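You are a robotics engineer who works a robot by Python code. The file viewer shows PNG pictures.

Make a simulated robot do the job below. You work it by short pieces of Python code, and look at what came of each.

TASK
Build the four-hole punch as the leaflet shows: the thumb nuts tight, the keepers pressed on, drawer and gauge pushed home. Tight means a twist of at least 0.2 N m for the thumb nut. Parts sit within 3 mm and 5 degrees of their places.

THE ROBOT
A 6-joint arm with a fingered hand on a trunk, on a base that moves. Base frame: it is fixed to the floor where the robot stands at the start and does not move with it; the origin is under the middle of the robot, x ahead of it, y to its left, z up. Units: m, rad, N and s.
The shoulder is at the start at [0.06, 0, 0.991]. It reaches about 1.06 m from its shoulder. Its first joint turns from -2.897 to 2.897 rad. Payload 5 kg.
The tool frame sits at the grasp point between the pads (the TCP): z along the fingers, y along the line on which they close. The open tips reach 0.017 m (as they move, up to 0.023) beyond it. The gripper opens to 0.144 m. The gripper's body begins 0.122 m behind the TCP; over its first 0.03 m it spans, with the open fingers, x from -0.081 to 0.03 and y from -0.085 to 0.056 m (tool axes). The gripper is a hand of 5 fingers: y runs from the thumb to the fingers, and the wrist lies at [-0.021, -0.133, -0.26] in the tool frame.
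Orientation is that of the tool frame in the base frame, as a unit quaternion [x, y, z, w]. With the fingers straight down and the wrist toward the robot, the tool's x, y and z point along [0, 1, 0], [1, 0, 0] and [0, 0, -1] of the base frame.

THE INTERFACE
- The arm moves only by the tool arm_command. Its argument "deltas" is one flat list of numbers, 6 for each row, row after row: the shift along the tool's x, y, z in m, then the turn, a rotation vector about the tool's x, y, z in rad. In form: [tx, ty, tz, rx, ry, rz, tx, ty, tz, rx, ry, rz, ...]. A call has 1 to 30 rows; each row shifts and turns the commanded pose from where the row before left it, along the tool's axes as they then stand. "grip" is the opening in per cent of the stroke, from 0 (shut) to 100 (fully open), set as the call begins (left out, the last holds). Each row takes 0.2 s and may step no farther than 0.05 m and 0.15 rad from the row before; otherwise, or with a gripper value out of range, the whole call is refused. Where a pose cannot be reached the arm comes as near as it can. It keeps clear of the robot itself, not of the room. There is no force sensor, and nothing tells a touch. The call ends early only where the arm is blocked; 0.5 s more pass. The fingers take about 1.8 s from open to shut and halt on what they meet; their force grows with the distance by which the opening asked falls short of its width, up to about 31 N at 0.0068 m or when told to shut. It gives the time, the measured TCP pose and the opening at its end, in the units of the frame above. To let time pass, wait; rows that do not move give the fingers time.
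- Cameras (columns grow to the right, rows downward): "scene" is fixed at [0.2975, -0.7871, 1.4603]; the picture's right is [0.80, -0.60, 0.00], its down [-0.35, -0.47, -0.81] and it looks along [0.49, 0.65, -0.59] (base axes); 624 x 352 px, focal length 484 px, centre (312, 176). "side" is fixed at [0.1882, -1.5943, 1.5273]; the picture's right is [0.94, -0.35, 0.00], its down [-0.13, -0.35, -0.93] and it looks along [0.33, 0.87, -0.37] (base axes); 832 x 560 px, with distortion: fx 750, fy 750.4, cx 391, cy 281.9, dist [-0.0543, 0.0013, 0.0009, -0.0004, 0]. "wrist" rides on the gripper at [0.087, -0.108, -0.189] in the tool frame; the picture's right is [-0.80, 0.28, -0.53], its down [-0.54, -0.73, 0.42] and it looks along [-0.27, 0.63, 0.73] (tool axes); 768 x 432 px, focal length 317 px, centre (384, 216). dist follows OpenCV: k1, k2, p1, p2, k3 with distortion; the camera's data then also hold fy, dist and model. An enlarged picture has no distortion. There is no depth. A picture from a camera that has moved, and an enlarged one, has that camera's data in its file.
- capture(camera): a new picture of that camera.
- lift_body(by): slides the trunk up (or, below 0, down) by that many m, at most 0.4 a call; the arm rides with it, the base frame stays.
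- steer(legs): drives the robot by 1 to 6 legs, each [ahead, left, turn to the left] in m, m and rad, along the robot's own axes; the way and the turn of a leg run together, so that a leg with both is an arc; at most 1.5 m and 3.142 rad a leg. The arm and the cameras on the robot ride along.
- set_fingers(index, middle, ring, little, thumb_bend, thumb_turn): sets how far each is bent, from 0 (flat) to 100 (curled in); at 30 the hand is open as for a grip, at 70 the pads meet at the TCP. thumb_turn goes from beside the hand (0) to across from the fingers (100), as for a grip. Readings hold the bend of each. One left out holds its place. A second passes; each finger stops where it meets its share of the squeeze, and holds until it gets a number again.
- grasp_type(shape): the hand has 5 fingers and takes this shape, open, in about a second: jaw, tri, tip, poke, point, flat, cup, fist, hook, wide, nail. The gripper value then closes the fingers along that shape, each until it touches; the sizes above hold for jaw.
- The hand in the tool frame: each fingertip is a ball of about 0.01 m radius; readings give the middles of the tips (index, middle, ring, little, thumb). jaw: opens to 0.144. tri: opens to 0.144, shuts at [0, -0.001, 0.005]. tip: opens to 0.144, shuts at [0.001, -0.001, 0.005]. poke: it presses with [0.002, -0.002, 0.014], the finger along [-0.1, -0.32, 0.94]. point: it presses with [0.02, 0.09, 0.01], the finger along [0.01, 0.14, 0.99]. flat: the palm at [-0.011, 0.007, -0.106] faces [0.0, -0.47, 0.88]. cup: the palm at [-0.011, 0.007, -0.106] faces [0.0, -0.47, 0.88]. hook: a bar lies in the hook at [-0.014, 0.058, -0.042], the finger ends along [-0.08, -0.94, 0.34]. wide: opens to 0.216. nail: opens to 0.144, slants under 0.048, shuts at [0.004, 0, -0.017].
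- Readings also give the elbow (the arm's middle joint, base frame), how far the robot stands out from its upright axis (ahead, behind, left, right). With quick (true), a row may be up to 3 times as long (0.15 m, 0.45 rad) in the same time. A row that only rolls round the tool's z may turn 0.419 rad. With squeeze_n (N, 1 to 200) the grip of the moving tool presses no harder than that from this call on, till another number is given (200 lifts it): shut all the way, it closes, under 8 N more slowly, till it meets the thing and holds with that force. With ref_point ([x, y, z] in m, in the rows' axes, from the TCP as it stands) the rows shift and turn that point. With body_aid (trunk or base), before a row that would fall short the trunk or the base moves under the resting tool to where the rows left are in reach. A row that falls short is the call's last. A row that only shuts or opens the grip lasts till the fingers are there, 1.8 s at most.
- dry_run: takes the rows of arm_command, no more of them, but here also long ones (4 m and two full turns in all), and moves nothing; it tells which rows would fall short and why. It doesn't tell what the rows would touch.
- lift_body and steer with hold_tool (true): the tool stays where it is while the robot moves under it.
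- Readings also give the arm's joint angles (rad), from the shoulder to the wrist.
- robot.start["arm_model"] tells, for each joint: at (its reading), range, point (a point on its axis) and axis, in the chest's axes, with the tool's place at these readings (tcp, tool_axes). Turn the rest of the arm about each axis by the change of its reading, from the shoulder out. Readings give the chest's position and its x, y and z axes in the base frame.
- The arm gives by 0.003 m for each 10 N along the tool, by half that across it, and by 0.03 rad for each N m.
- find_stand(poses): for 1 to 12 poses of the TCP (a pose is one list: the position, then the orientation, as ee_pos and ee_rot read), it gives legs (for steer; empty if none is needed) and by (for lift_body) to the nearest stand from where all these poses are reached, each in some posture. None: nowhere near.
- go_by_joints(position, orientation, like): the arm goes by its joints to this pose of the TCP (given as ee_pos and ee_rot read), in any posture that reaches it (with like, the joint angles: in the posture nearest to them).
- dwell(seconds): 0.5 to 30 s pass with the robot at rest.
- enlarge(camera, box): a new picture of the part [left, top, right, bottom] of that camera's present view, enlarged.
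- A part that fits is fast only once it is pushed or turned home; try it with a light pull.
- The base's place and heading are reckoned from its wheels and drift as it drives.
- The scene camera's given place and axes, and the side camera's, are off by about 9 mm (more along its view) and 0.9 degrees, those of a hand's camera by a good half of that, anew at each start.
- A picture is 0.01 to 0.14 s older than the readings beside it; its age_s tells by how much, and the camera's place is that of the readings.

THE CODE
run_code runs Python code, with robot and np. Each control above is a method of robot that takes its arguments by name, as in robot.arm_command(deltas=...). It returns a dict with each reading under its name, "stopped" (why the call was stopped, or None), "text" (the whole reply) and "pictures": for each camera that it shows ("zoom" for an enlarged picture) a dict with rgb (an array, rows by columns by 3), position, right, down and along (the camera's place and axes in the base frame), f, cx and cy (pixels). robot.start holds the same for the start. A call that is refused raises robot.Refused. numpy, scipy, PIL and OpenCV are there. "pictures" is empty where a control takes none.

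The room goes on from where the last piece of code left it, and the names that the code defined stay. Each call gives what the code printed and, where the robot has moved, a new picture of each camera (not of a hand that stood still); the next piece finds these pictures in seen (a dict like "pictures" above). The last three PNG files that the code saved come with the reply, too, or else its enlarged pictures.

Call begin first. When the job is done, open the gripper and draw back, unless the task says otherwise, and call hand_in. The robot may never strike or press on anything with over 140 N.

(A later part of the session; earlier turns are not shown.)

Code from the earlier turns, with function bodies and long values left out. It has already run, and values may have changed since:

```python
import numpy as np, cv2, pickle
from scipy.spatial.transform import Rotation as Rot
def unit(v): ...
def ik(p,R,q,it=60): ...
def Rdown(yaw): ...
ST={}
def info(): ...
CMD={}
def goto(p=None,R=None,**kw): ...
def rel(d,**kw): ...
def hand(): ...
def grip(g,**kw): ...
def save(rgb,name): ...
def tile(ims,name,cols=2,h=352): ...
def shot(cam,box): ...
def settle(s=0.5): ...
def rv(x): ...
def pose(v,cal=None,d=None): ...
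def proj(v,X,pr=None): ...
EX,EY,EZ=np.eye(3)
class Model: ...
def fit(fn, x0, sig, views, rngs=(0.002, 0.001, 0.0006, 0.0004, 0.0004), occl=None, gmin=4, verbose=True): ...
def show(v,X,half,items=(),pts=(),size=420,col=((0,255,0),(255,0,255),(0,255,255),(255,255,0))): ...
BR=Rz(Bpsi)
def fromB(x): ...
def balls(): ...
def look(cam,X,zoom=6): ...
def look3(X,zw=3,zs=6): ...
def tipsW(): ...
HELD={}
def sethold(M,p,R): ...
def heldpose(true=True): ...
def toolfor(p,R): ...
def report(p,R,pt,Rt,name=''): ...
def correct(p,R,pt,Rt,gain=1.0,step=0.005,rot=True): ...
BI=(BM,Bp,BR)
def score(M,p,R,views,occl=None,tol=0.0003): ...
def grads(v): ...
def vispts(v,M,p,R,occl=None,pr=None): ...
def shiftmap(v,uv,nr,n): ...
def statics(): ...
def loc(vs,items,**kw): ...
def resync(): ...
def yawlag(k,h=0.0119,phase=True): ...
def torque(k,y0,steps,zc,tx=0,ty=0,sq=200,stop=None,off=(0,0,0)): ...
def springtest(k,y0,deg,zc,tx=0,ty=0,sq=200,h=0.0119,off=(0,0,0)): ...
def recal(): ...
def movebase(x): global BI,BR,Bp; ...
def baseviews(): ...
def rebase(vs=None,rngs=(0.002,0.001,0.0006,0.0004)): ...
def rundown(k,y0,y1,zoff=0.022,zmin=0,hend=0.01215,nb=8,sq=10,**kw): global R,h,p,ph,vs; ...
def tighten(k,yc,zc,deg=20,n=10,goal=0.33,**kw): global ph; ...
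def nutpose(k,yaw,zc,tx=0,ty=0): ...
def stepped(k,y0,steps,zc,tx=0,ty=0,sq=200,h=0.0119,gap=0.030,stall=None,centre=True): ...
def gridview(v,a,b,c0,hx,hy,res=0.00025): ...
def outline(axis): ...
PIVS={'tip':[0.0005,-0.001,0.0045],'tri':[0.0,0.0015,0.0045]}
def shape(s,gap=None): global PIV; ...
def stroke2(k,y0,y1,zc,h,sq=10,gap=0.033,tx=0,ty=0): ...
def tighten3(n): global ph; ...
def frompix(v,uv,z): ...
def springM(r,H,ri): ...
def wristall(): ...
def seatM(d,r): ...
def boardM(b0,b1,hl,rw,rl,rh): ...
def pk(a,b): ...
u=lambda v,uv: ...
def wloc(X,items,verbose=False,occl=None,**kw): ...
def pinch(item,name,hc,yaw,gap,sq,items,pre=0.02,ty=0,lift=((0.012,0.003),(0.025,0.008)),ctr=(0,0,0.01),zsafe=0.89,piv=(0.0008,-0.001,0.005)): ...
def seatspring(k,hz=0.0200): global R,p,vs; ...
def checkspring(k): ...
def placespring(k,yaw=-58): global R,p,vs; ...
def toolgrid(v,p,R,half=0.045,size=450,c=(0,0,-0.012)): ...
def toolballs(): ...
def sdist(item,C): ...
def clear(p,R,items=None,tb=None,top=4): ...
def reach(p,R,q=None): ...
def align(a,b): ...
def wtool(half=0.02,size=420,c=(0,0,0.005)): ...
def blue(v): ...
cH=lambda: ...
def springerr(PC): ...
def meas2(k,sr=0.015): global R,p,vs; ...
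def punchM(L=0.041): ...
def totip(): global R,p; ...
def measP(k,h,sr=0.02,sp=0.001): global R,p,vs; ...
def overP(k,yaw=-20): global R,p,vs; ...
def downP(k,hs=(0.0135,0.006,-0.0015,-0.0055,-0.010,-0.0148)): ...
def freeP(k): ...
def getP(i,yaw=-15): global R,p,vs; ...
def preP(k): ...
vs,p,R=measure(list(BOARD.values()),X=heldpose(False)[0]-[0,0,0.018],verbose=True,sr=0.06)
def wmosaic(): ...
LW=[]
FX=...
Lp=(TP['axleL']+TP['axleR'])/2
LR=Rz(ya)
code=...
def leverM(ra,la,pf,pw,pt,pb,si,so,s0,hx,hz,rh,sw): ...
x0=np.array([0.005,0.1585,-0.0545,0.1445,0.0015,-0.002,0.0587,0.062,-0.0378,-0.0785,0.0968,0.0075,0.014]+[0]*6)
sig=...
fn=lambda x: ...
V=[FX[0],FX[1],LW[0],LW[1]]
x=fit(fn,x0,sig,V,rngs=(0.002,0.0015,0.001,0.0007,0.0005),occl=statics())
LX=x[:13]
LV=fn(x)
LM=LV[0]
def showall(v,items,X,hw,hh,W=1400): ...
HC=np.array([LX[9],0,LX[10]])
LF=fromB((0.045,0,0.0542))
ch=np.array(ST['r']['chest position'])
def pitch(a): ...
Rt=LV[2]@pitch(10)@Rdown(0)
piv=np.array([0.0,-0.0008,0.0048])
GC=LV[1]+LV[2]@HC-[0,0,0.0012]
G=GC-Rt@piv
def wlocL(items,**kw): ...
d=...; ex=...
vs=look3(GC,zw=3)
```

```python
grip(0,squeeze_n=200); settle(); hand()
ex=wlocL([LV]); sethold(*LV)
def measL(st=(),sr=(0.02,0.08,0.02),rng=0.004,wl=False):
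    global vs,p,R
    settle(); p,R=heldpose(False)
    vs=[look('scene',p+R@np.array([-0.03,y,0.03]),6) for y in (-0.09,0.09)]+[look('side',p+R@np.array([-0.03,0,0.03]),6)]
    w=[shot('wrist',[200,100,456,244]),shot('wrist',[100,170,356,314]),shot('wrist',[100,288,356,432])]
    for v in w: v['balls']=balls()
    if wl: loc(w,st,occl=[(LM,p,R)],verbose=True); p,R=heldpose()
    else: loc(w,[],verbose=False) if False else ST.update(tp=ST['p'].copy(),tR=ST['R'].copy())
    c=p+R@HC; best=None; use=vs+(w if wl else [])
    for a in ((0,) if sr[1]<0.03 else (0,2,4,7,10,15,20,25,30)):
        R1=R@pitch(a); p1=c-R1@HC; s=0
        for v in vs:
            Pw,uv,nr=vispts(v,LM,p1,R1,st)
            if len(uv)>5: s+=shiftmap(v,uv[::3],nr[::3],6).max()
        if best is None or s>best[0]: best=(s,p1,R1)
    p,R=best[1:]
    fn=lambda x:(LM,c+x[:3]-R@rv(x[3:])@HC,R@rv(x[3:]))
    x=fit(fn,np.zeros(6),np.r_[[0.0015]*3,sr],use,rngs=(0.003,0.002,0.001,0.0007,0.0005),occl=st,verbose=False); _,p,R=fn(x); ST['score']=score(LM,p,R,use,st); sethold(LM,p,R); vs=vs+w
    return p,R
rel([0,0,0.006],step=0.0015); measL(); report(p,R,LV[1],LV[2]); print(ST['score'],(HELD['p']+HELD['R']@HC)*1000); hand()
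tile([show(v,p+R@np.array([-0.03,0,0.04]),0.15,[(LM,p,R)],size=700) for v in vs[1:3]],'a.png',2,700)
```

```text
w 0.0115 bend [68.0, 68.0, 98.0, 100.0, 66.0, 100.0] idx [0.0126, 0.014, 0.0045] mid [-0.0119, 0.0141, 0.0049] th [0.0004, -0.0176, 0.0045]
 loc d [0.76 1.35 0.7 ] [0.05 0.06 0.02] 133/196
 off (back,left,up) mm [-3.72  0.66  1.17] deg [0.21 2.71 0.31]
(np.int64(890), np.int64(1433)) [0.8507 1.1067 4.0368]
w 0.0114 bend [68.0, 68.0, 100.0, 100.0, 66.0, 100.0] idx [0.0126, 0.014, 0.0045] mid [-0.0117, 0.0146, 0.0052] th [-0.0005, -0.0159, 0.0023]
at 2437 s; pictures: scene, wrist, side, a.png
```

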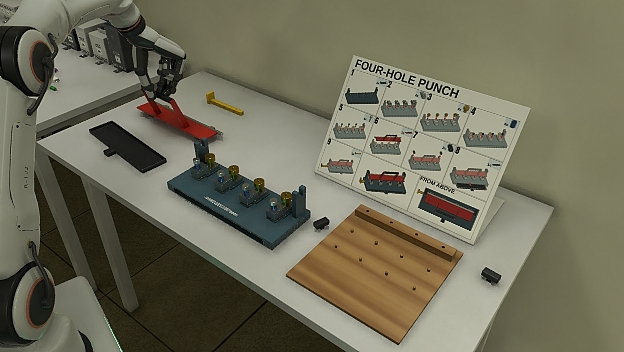

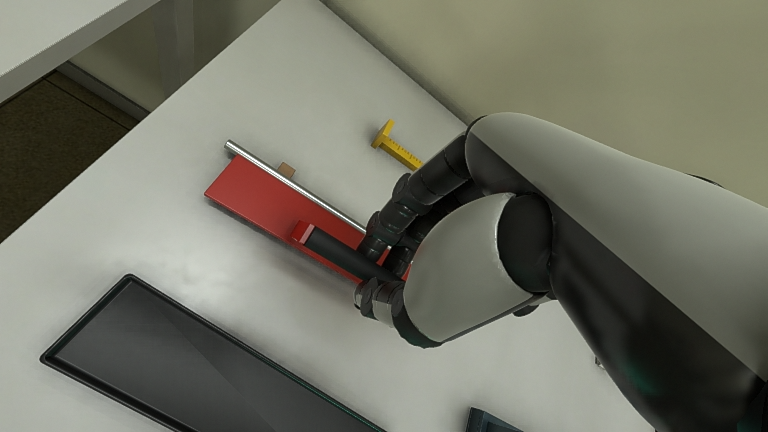

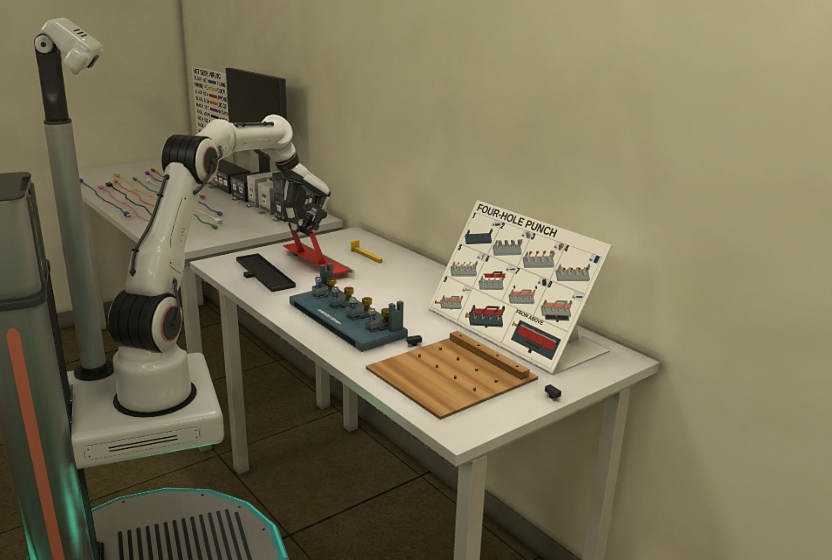

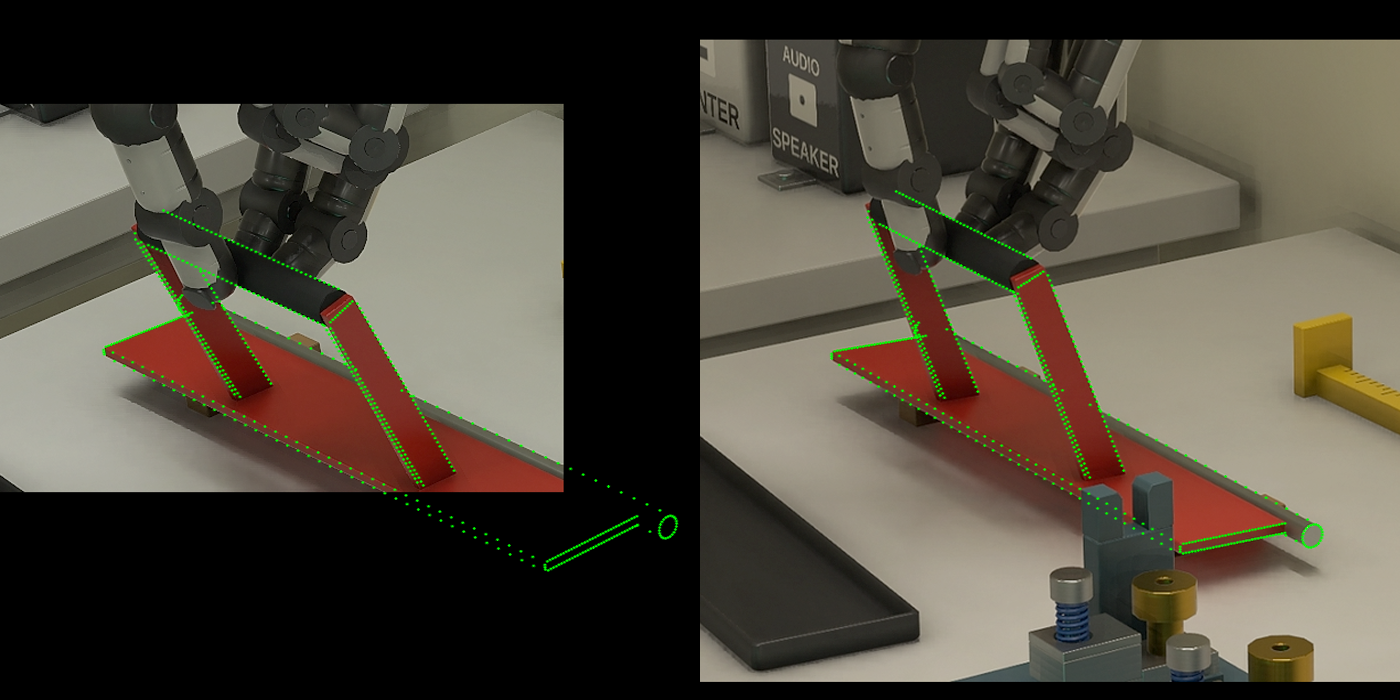

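```python
rel([0,0,0.008],step=0.002); measL(); report(p,R,LV[1],LV[2]); print(ST['score'],(HELD['p']+HELD['R']@HC)*1000); hand()
settle(3); measL(); report(p,R,LV[1],LV[2]); print(ST['score'],(HELD['p']+HELD['R']@HC)*1000); hand()
tile([show(v,p+R@np.array([-0.03,0,0.04]),0.15,[(LM,p,R)],size=600) for v in vs[1:3]],'a.png',2,600)
```

```text
off (back,left,up) mm [-16.75  -0.72   0.5 ] deg [ 0.71 10.19 -0.33]
(np.int64(612), np.int64(1433)) [-1.5308  1.3298  3.1446]
w 0.0115 bend [67.0, 67.0, 100.0, 100.0, 66.0, 100.0] idx [0.0133, 0.0147, 0.0064] mid [-0.0117, 0.0146, 0.0052] th [0.0006, -0.0153, 0.0025]
 off (back,left,up) mm [-14.89  -1.78  -0.21] deg [ 0.84  9.84 -1.45]
(np.int64(534), np.int64(1430)) [-1.5186  2.57    3.9192]
w 0.0115 bend [67.0, 68.0, 100.0, 100.0, 66.0, 100.0] idx [0.0118, 0.0149, 0.0062] mid [-0.0138, 0.0151, 0.0059] th [-0.0005, -0.0159, 0.0033]
at 2442 s; pictures: scene, wrist, side, a.png
```

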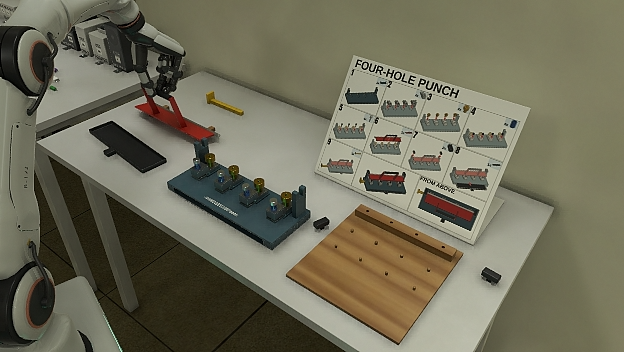

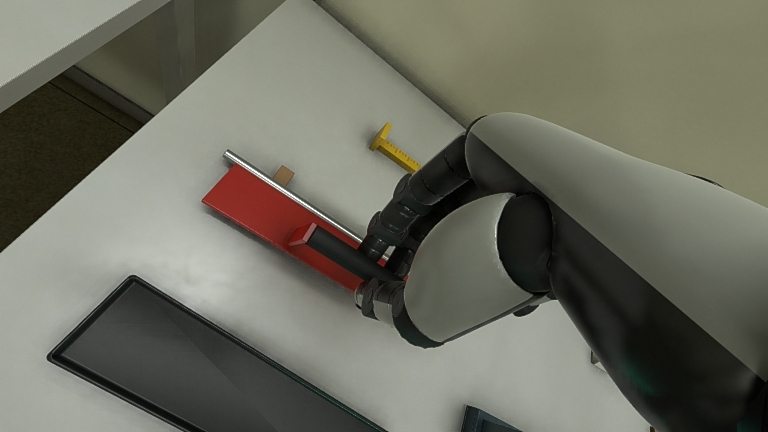

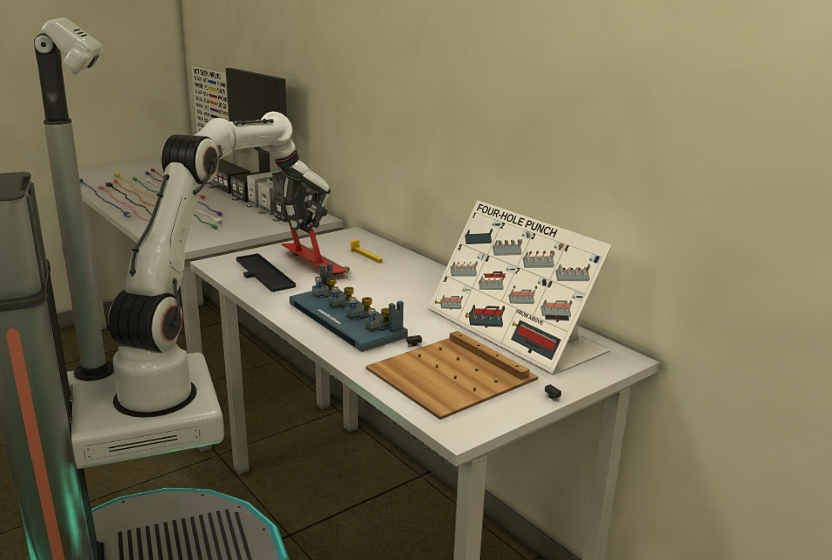

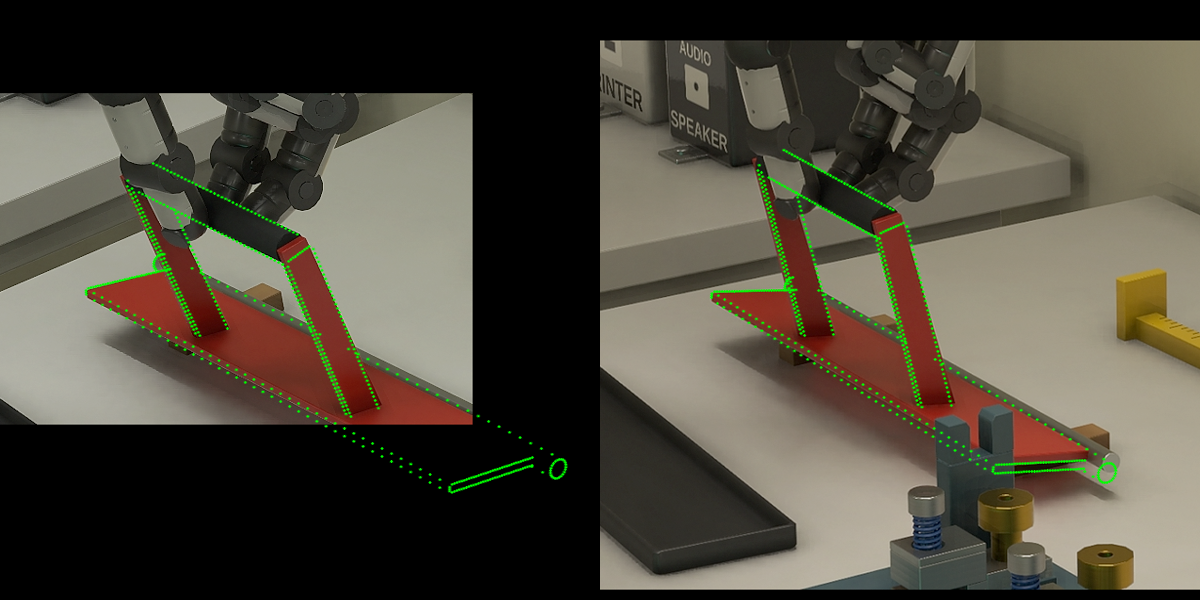

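```python
code='''
def softmaps(v,sig):
    k=('sm',sig)
    if k not in v:
        gx,gy=grads(v); xx=(gx*gx).sum(2);yy=(gy*gy).sum(2);xy=(gx*gy).sum(2); m=np.sqrt(xx+yy); w=np.clip((m-1.5)/4,0,1)/(m*m+1e-6)
        v[k]=cv2.GaussianBlur(np.dstack([(xx-yy)*w,2*xy*w]),(0,0),sig)
    return v[k]
def softscore(M,poses,views,occl=None,s=0.0012):
    p0,R0=poses[len(poses)//2]; out=np.zeros(len(poses))
    for v in views:
        pr=pose(v); Pw,uv,nr=vispts(v,M,p0,R0,occl)
        if len(uv)<5: continue
        Q=(Pw-p0)@R0; sc=v['f']/((Pw.mean(0)-pr[0])@pr[1][:,2]); m=softmaps(v,round(s*sc,1)); c2=np.c_[nr[:,0]**2-nr[:,1]**2,2*nr[:,0]*nr[:,1]]; H,W=m.shape[:2]
        for i,(p,R) in enumerate(poses):
            u=proj(v,Q@R.T+p,pr).astype(int); ok=(u[:,0]>=0)&(u[:,1]>=0)&(u[:,0]<W)&(u[:,1]<H)
            out[i]+=(m[u[ok,1],u[ok,0]]*c2[ok]).sum()
    return out
def measL(st=(),pit=(-3,12),wl=False,yr=2.5):
    global vs,p,R
    settle(); p,R=heldpose(False); st=list(st)
    vs=[look('scene',p+R@np.array([-0.03,y,0.03]),6) for y in (-0.11,0.09)]+[look('side',p+R@np.array([-0.03,0,0.03]),6)]
    w=[shot('wrist',[180,100,436,244]),shot('wrist',[180,244,436,388])]
    for v in w: v['balls']=balls()
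    if wl: loc(w,st,occl=[(LM,p,R)],verbose=True); p,R=heldpose()
    else: ST.update(tp=ST['p'].copy(),tR=ST['R'].copy())
    c=p+R@HC; use=vs+w
    ps_=[]
    for a in np.arange(pit[0],pit[1]+.1,0.75):
        for y in np.arange(-yr,yr+.1,0.5):
            for r in np.arange(-yr,yr+.1,0.5):
                R1=rv(BR@np.radians([r,0,y]))@R@pitch(a); ps_.append((c-R1@HC,R1))
    p,R=ps_[softscore(LM,ps_,use,st).argmax()]
    fn=lambda x:(LM,c+x[:3]-R@rv(x[3:])@HC,R@rv(x[3:]))
    x=fit(fn,np.zeros(6),np.r_[[0.0015]*3,[0.02]*3],use if wl else vs,rngs=(0.002,0.0015,0.001,0.0007,0.0005),occl=st,verbose=False); _,p,R=fn(x); ST['score']=score(LM,p,R,use if wl else vs,st); sethold(LM,p,R); vs=use
    return p,R
def repL(P0,R0):
    e=(p-P0)@BR*1000; ay=R[:,1]@BR; ax=R[:,0]@BR; Rr=R0[:,1]@BR
    pit=np.degrees(np.arctan2(-ax[2],ax[0])); roll=np.degrees(ay[2]); yaw=np.degrees(-ay[0]+Rr[0])
    print('axle',e.round(2),'pitch %.1f roll %.2f yaw %.2f'%(pit,roll,yaw),'%d/%d'%ST['score'],'handle in tool',((HELD['p']+HELD['R']@HC)*1000).round(1),'w',ST['r']['gripper_width']); return e,pit,roll,yaw
'''
open('lib19.py','w').write(code); exec(code)
measL(pit=(-2,2)); repL(*LV[1:])
for d in ((0.009,0,0.006),(0.009,0,0.005),(0.004,0,0.006)):
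    rel(BR@np.array(d),step=0.002); measL(); repL(*LV[1:])
tile([show(v,p+R@np.array([-0.03,0,0.04]),0.15,[(LM,p,R)],size=600) for v in (vs[0],vs[2])],'a.png',2,600)
```

```text
axle [-14.72  -1.46  -0.5 ] pitch 9.5 roll 0.74 yaw -1.40 509/1395 handle in tool [-1.4  2.7  4.2] w 0.0115
axle [-5.92 -2.31  6.27] pitch 9.7 roll 0.58 yaw -1.11 499/1384 handle in tool [-1.5  2.2  4. ] w 0.0115
axle [ 2.97 -3.86 12.61] pitch 9.4 roll 0.04 yaw -0.73 509/1398 handle in tool [-2.5  0.5  4. ] w 0.0121
axle [ 6.22 -4.43 18.74] pitch 9.4 roll -0.01 yaw -0.74 500/1396 handle in tool [-2.8  0.7  3.3] w 0.0121
at 2449 s; pictures: scene, wrist, side, a.png
```

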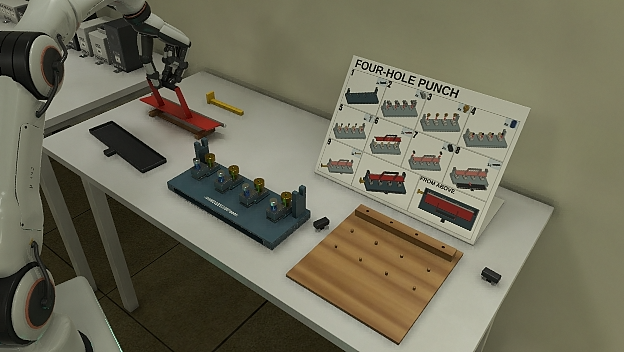

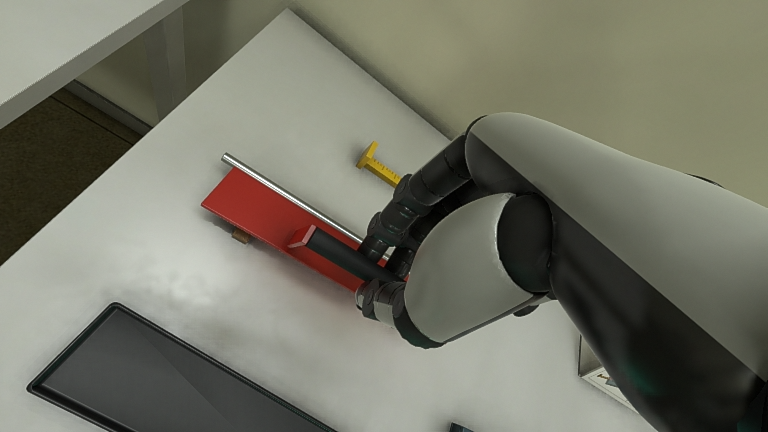

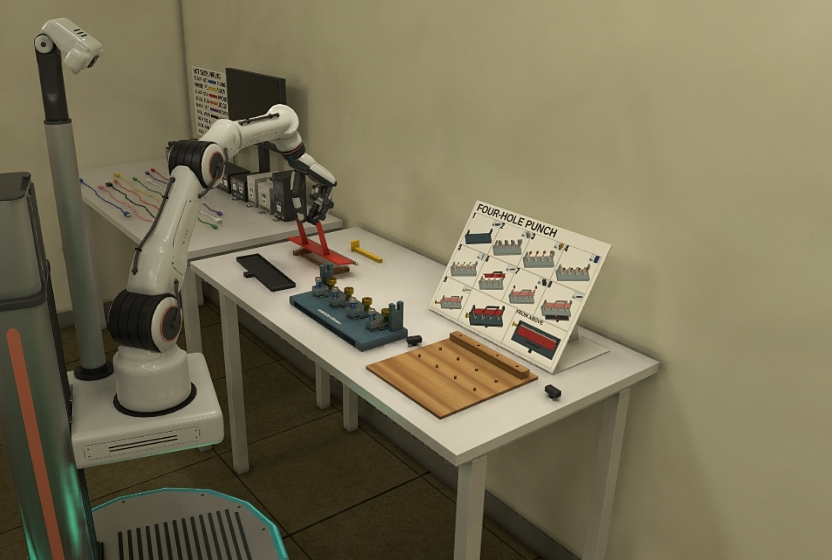

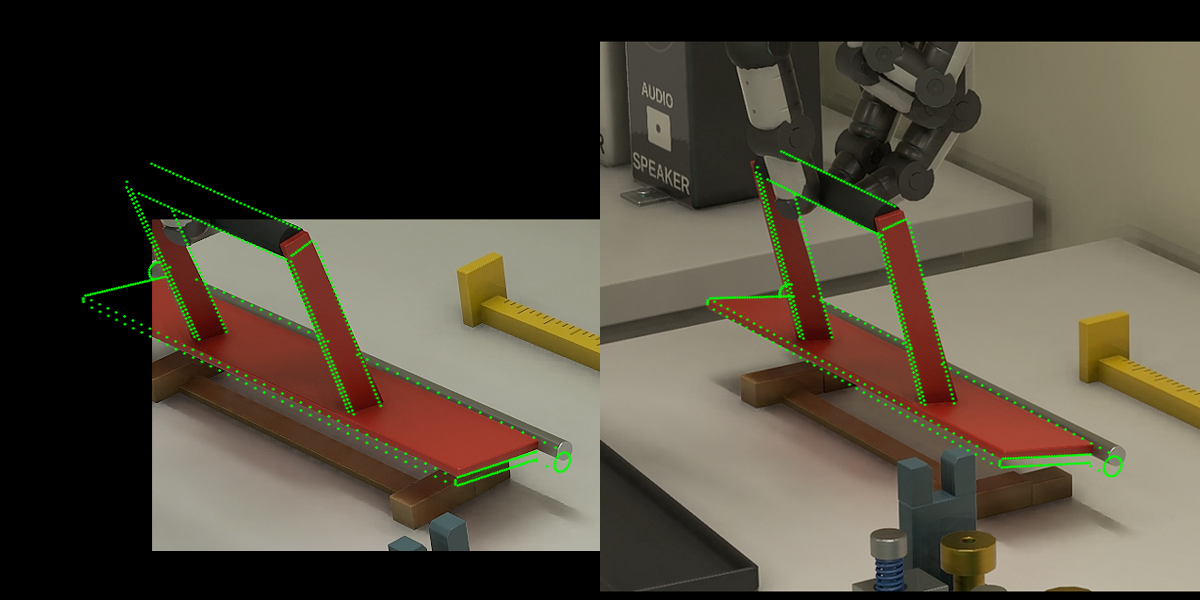

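```python
code='''
def fitL(p,R,use,st,starts):
    best=None; c=p+R@HC
    for r,a,y in starts:
        R1=rv(BR@np.radians([r,a,y]))@R
        fn=lambda x:(LM,c+x[:3]-R1@rv(x[3:])@HC,R1@rv(x[3:]))
        x=fit(fn,np.zeros(6),np.r_[[0.002]*3,[0.03]*3],use,rngs=(0.003,0.002,0.0015,0.001,0.0007,0.0005),occl=st,verbose=False); s=score(*fn(x),use,st)
        if best is None or s[0]>best[0][0]: best=(s,fn(x)[1:])
        if s[0]>0.58*s[1]: break
    ST['score']=best[0]; return best[1]
def measL(st=(),wl=False,starts=((0,0,0),(0,1.5,0),(-1.2,0,0),(1.2,0,0),(0,0,1.2),(0,0,-1.2),(0,3.5,0))):
    global vs,p,R
    settle(); p,R=heldpose(False); st=list(st)
    vs=[look('scene',p+R@np.array([-0.03,y,0.02]),6) for y in (-0.11,0.09)]+[look('side',p+R@np.array([-0.03,0,0.02]),6)]
    w=[shot('wrist',[180,100,436,244]),shot('wrist',[180,244,436,388])]
    for v in w: v['balls']=balls()
    if wl: loc(w,st,occl=[(LM,p,R)],verbose=True); p,R=heldpose()
    else: ST.update(tp=ST['p'].copy(),tR=ST['R'].copy())
    p,R=fitL(p,R,vs+w if wl else vs,st,starts); sethold(LM,p,R); vs=vs+w
    return p,R
'''
open('lib20.py','w').write(code); exec(code)
measL(starts=((-2,0,0),(-2,-1,1),(-2,1,-1),(-3,0,0),(-1,-2,1))); repL(*LV[1:])
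tile([show(v,p+R@np.array([-0.03,0,0.04]),0.15,[(LM,p,R)],size=600) for v in (vs[0],vs[2])]+[show(vs[3],p+R@np.array([-0.02,0.12,0.0]),0.06,[(LM,p,R)],size=600)],'a.png',3,600)
```

```text
axle [ 7.91 -2.95 20.54] pitch 8.1 roll -0.77 yaw -0.16 817/1380 handle in tool [-0.5 -0.1  3. ] w 0.0121
at 2449 s; pictures: scene, wrist, side, a.png
```

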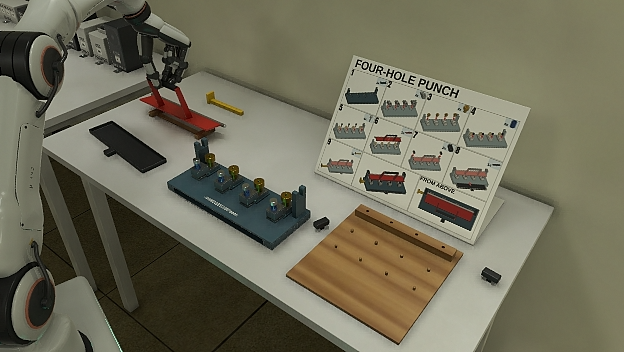

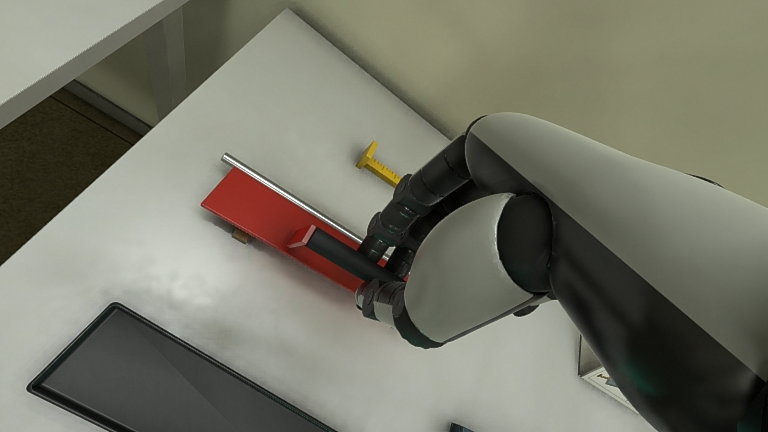

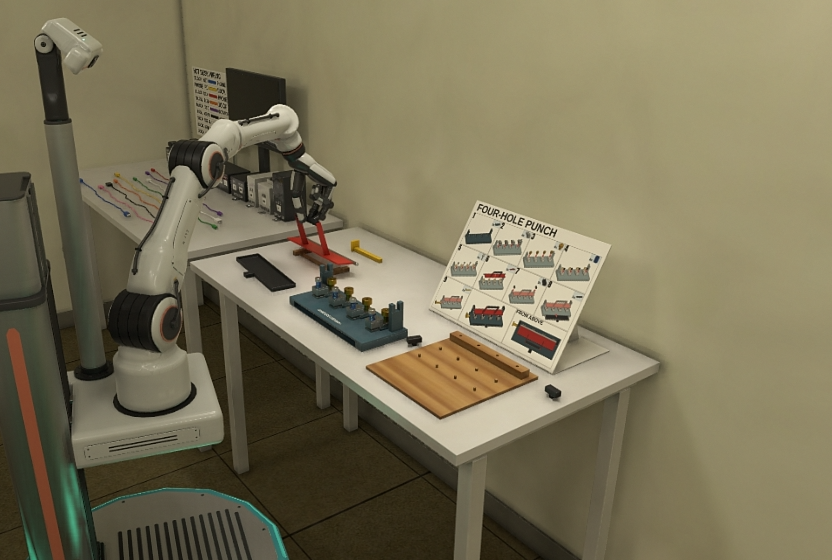

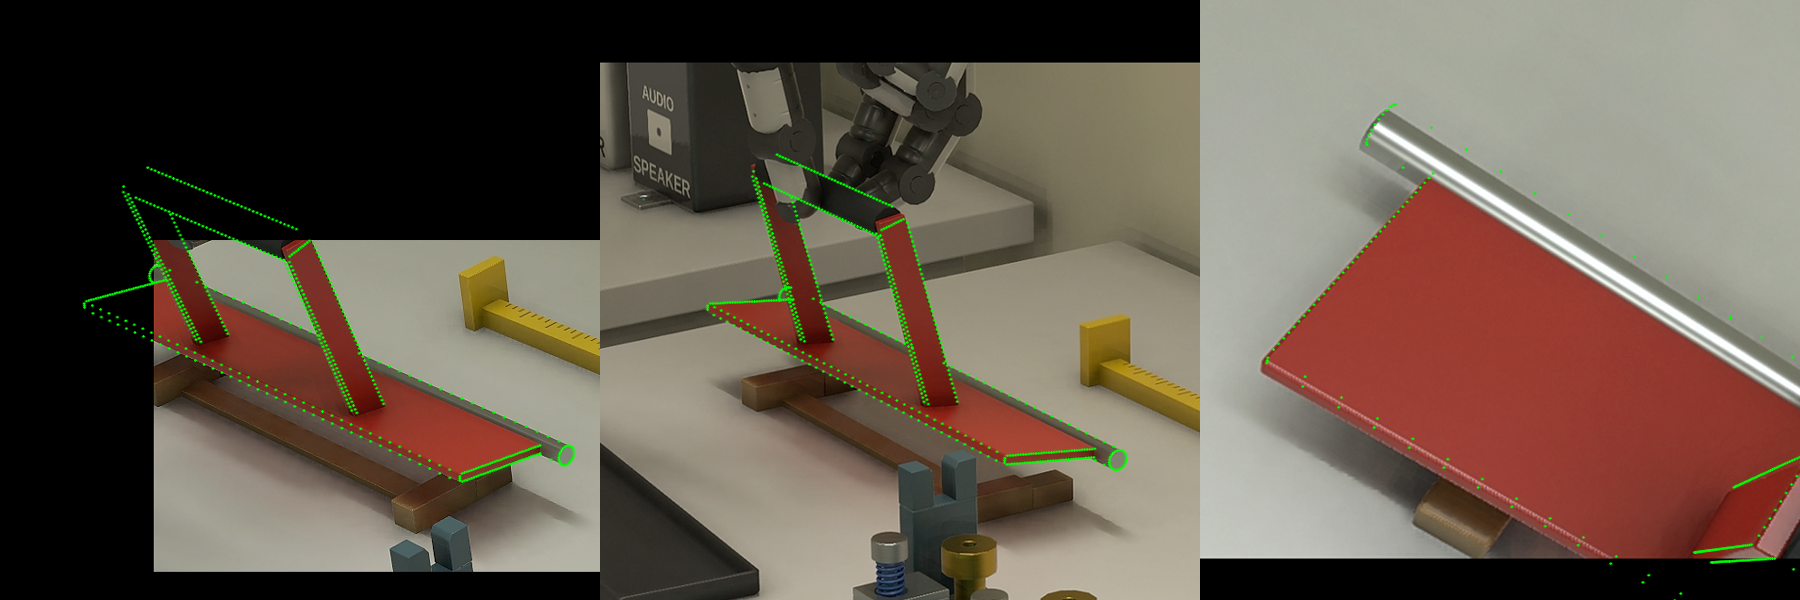

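```python
resync()
Rl=BR@pitch(8.1); Pa=fromB((0.045,0,0.0679+0.005+0.022))
tp,tR=toolfor(Pa,Rl); print(tp,reach(tp,tR),reach(tp-[0,0,0.041],tR))
w1=CMD['p']+BR@np.array([-0.05,-0.02,0]); w1[2]=tp[2]; print(reach(w1,CMD['R']))
goto(w1,step=0.008); settle(); hand(); assert ST['r']['gripper_width']>0.008
mid=(w1+tp)/2
goto(w1+(tp-w1)*0.05,step=0.008); goto(w1+(tp-w1)*0.93,tR,step=0.016); goto(tp,step=0.007); settle(1); hand()
measL(statics(),wl=True); repL(LF,BR)
def viewL(half=0.04,size=450):
    o=[]
    for s in (1,-1):
        X=fromB((0.04,s*0.152,0.068)); X[2]=(X[2]+p[2])/2
        for c in ('scene','side'): o.append(show(look(c,X,6),X,half,[(LM,p,R)],size=size))
        if s==1: v=look('wrist',X,4); v['d']=vs[-1].get('d'); o.append(show(v,X,half,[(LM,p,R),BI],size=size))
    return o
tile(viewL(),'a.png',3,450)
```

```text
[ 0.6582 -0.0028  0.9772] (array([-0.2517, -0.2021,  0.    ,  1.838 , -0.3097,  1.2083, -0.3556]), np.float64(3.750194494118502e-06), np.float64(0.11396326372470345)) (array([-0.2517, -0.1998,  0.    ,  1.9355, -0.2692,  1.0873, -0.3195]), np.float64(8.304976568243449e-06), np.float64(0.10548015825657373))
(array([-0.9209,  0.447 ,  0.    ,  1.0605, -0.7315,  1.4925,  0.2549]), np.float64(3.350471513551076e-06), np.float64(0.07361356517894893))
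w 0.0122 bend [68.0, 68.0, 100.0, 100.0, 66.0, 100.0] idx [0.0105, 0.0146, 0.005] mid [-0.014, 0.0138, 0.0054] th [-0.0013, -0.0169, 0.003]
w 0.0125 bend [68.0, 69.0, 100.0, 100.0, 66.0, 100.0] idx [0.0105, 0.0146, 0.005] mid [-0.015, 0.0137, 0.004] th [-0.0005, -0.0173, 0.0041]
 loc d [ 0.39 -0.05  0.15] [ 0.07 -0.02 -0.01] 469/786
axle [ 0.77 -2.15 42.36] pitch 7.7 roll -1.13 yaw -0.23 938/1479 handle in tool [-1.9 -2.1  2.7] w 0.0125
at 2461 s; pictures: scene, wrist, side, a.png
```

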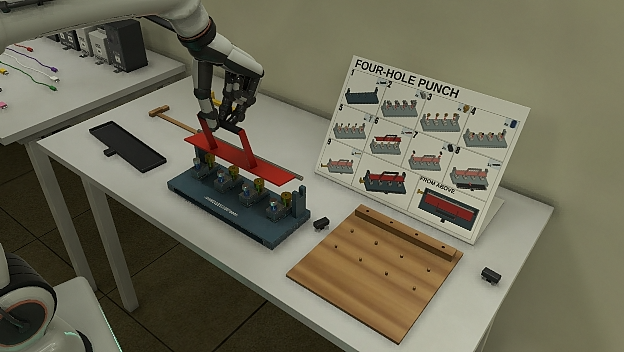

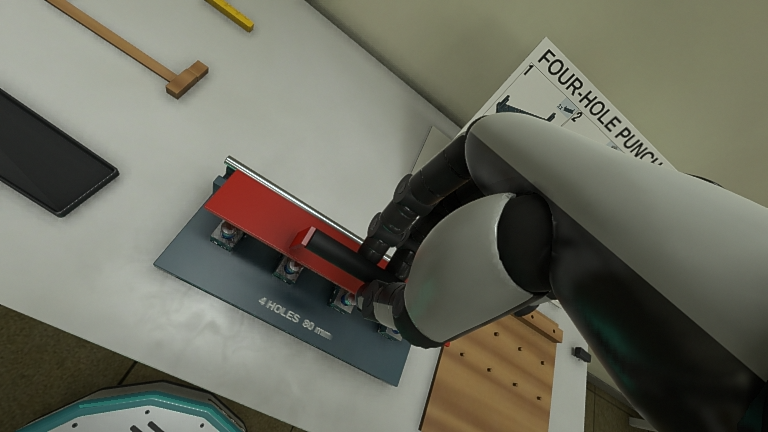

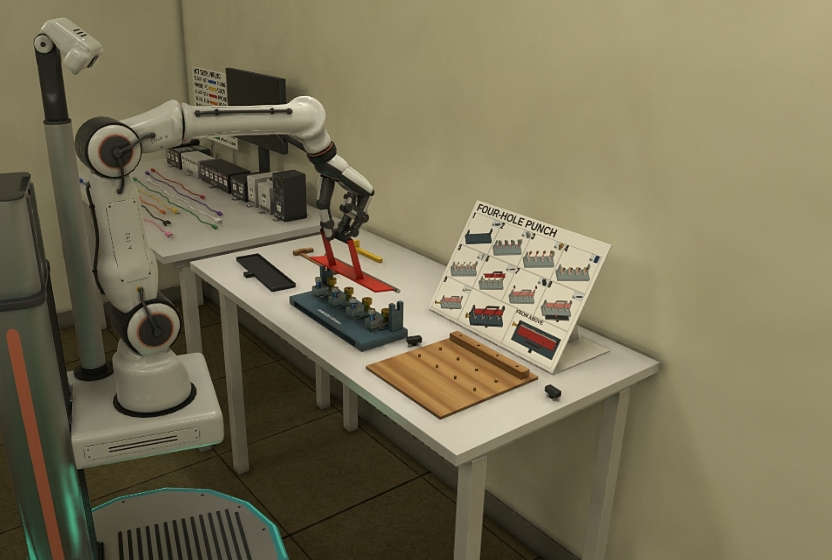

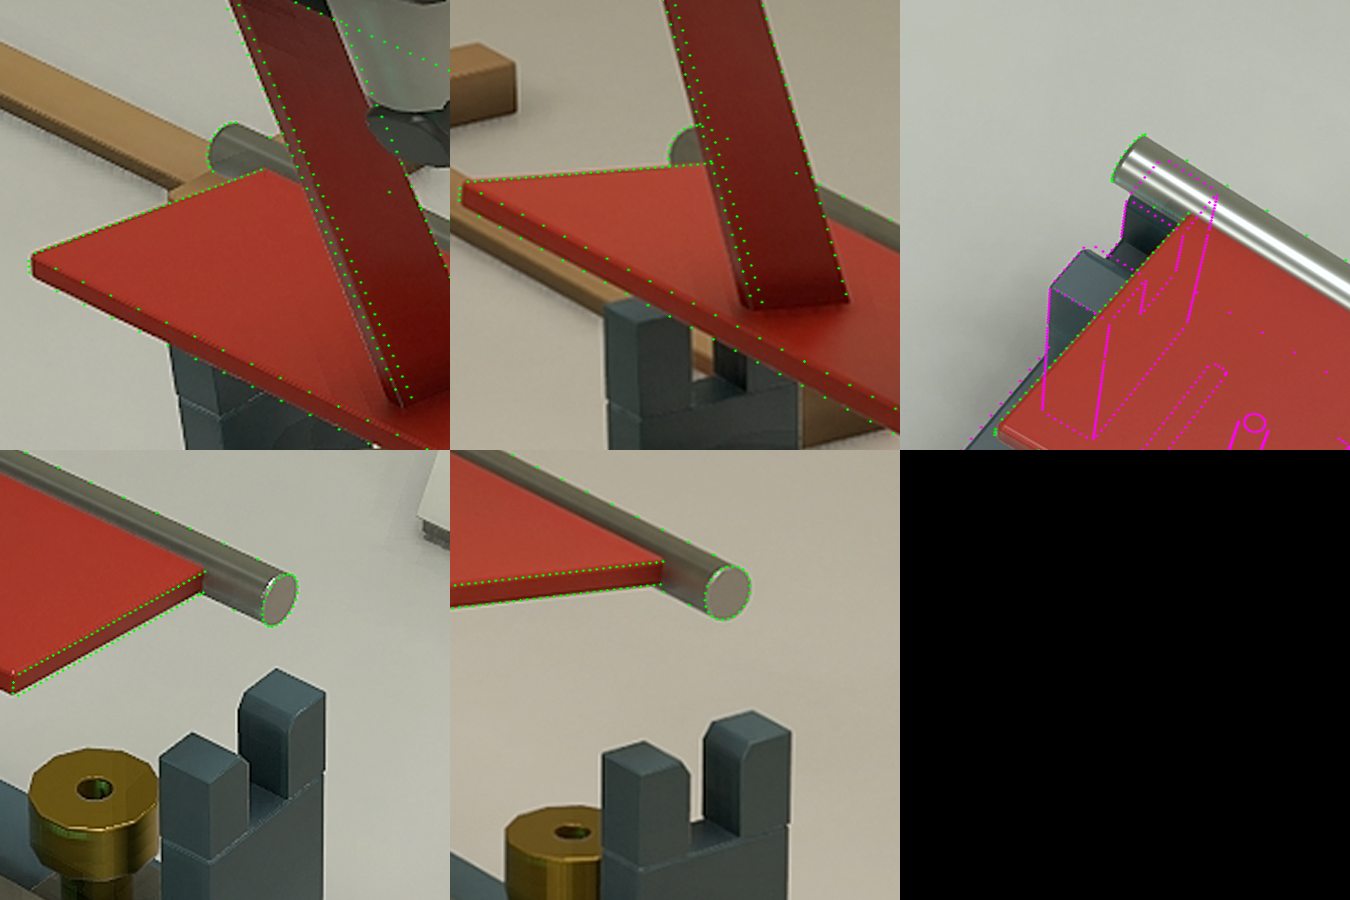

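```python
def stepL(h,gain=0.85,step=0.003,rot=True):
    e,pit,roll,yaw=LST
    correct(p,R,LF+[0,0,h],BR@pitch(pit),gain=gain,step=step,rot=rot)
    measL(statics(),wl=True); return repL(LF,BR)
LST=repL(LF,BR)
for h in (0.027,0.022,0.0215):
    LST=stepL(h); assert ST['score'][0]>0.5*ST['score'][1]
tile(viewL(0.03),'a.png',3,450)
```

```text
axle [ 0.77 -2.15 42.36] pitch 7.7 roll -1.13 yaw -0.23 938/1479 handle in tool [-1.9 -2.1  2.7] w 0.0125
 loc d [-0.94 -0.03  0.61] [ 0.08  0.05 -0.06] 376/631
axle [-1.53  2.15 27.96] pitch 8.1 roll 0.47 yaw 1.43 942/1498 handle in tool [-1.4 -2.4  2.5] w 0.0116
 loc d [ 0.16 -0.62  0.39] [ 0.03  0.12 -0.09] 399/695
axle [-1.    1.42 24.36] pitch 8.5 roll 0.88 yaw 0.22 144/1511 handle in tool [-2.  -2.2  1.6] w 0.006
Traceback (most recent call last):
  File "code165", line 7, in <module>
    LST=stepL(h); assert ST['score'][0]>0.5*ST['score'][1]
                         ^^^^^^^^^^^^^^^^^^^^^^^^^^^^^^^^^
AssertionError
at 2466 s; pictures: scene, wrist, side, 6569_zoom.png, 6570_zoom.png, 6571_zoom.png
```

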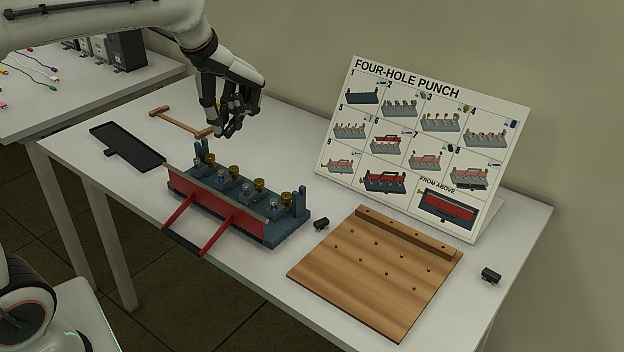

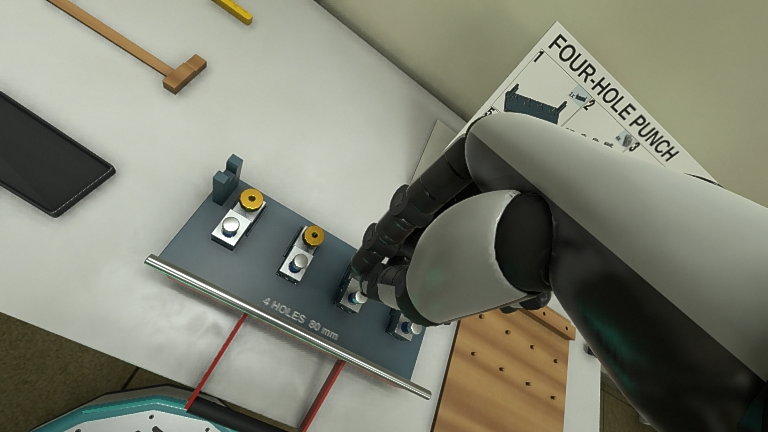

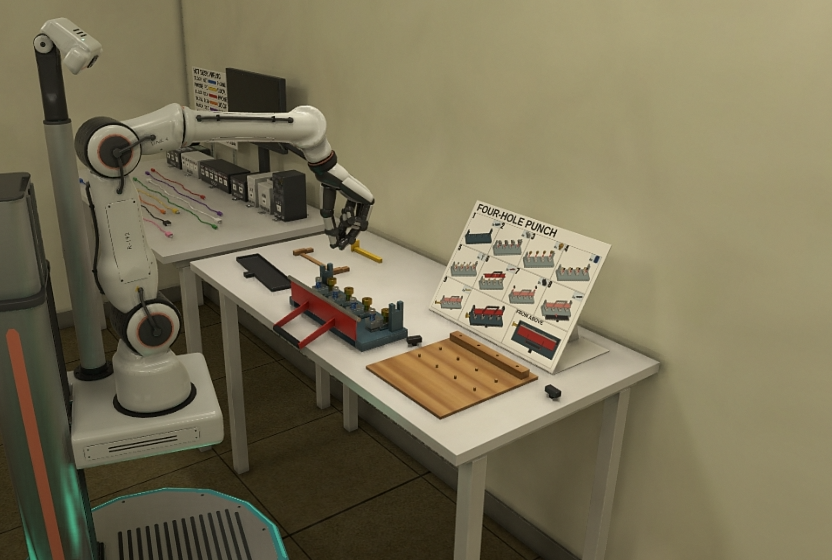

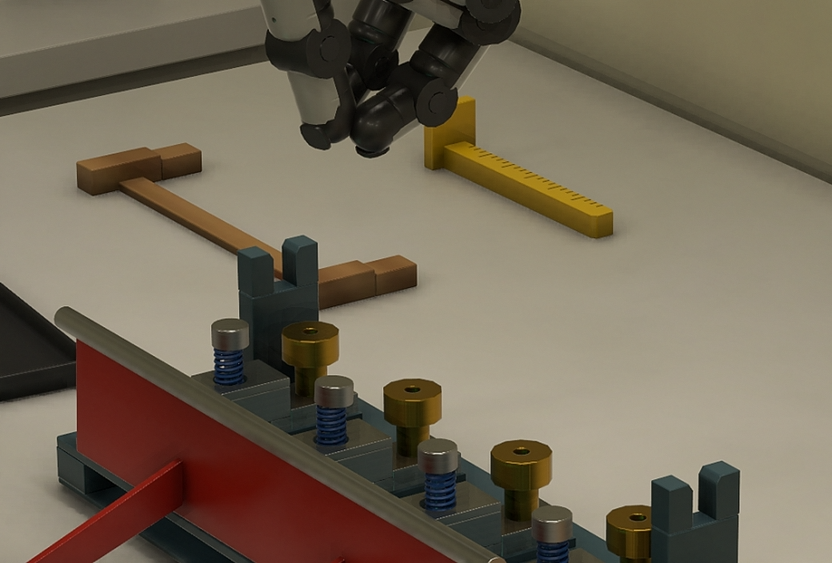

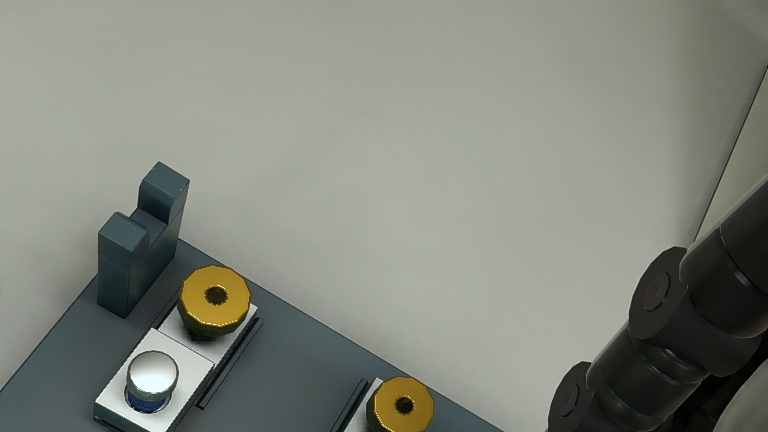

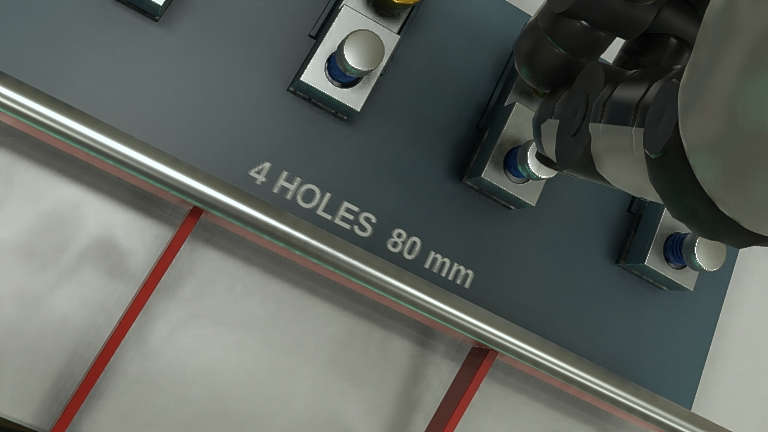

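```python
hand(); info()
X=fromB((-0.10,0,0.0))
F2=[look('scene',fromB((-0.09,y,0.01)),5) for y in (-0.09,0.09)]+[look('side',fromB((-0.09,y,0.01)),6) for y in(-0.05,0.05)]
w=robot.capture(camera='wrist')['pictures']['wrist']['rgb']
tile([v['rgb'] for v in F2[:2]],'a.png',2,450); tile([v['rgb'] for v in F2[2:]],'b.png',2,563)
W2=wmosaic(); loc([W2],statics()); save(W2['rgb'],'c.png')
```

```text
w 0.006 bend [72.0, 71.0, 100.0, 100.0, 69.0, 100.0] idx [0.0114, 0.0031, 0.0019] mid [-0.0117, 0.0077, 0.0022] th [-0.0034, -0.0052, 0.0008]
t 2465.2 p [ 0.6608 -0.0005  0.962 ] yaw 15.08 z [-0.1589 -0.0238 -0.987 ] w 0.006 q [-0.253, -0.201, 0.0, 1.874, -0.288, 1.15, -0.325] chest [0.1526, -0.1456, 0.8883]
 loc d [ 0.14 -0.66  0.47] [ 0.04  0.13 -0.08] 1007/1697
at 2470 s; pictures: a.png, b.png, c.png
```

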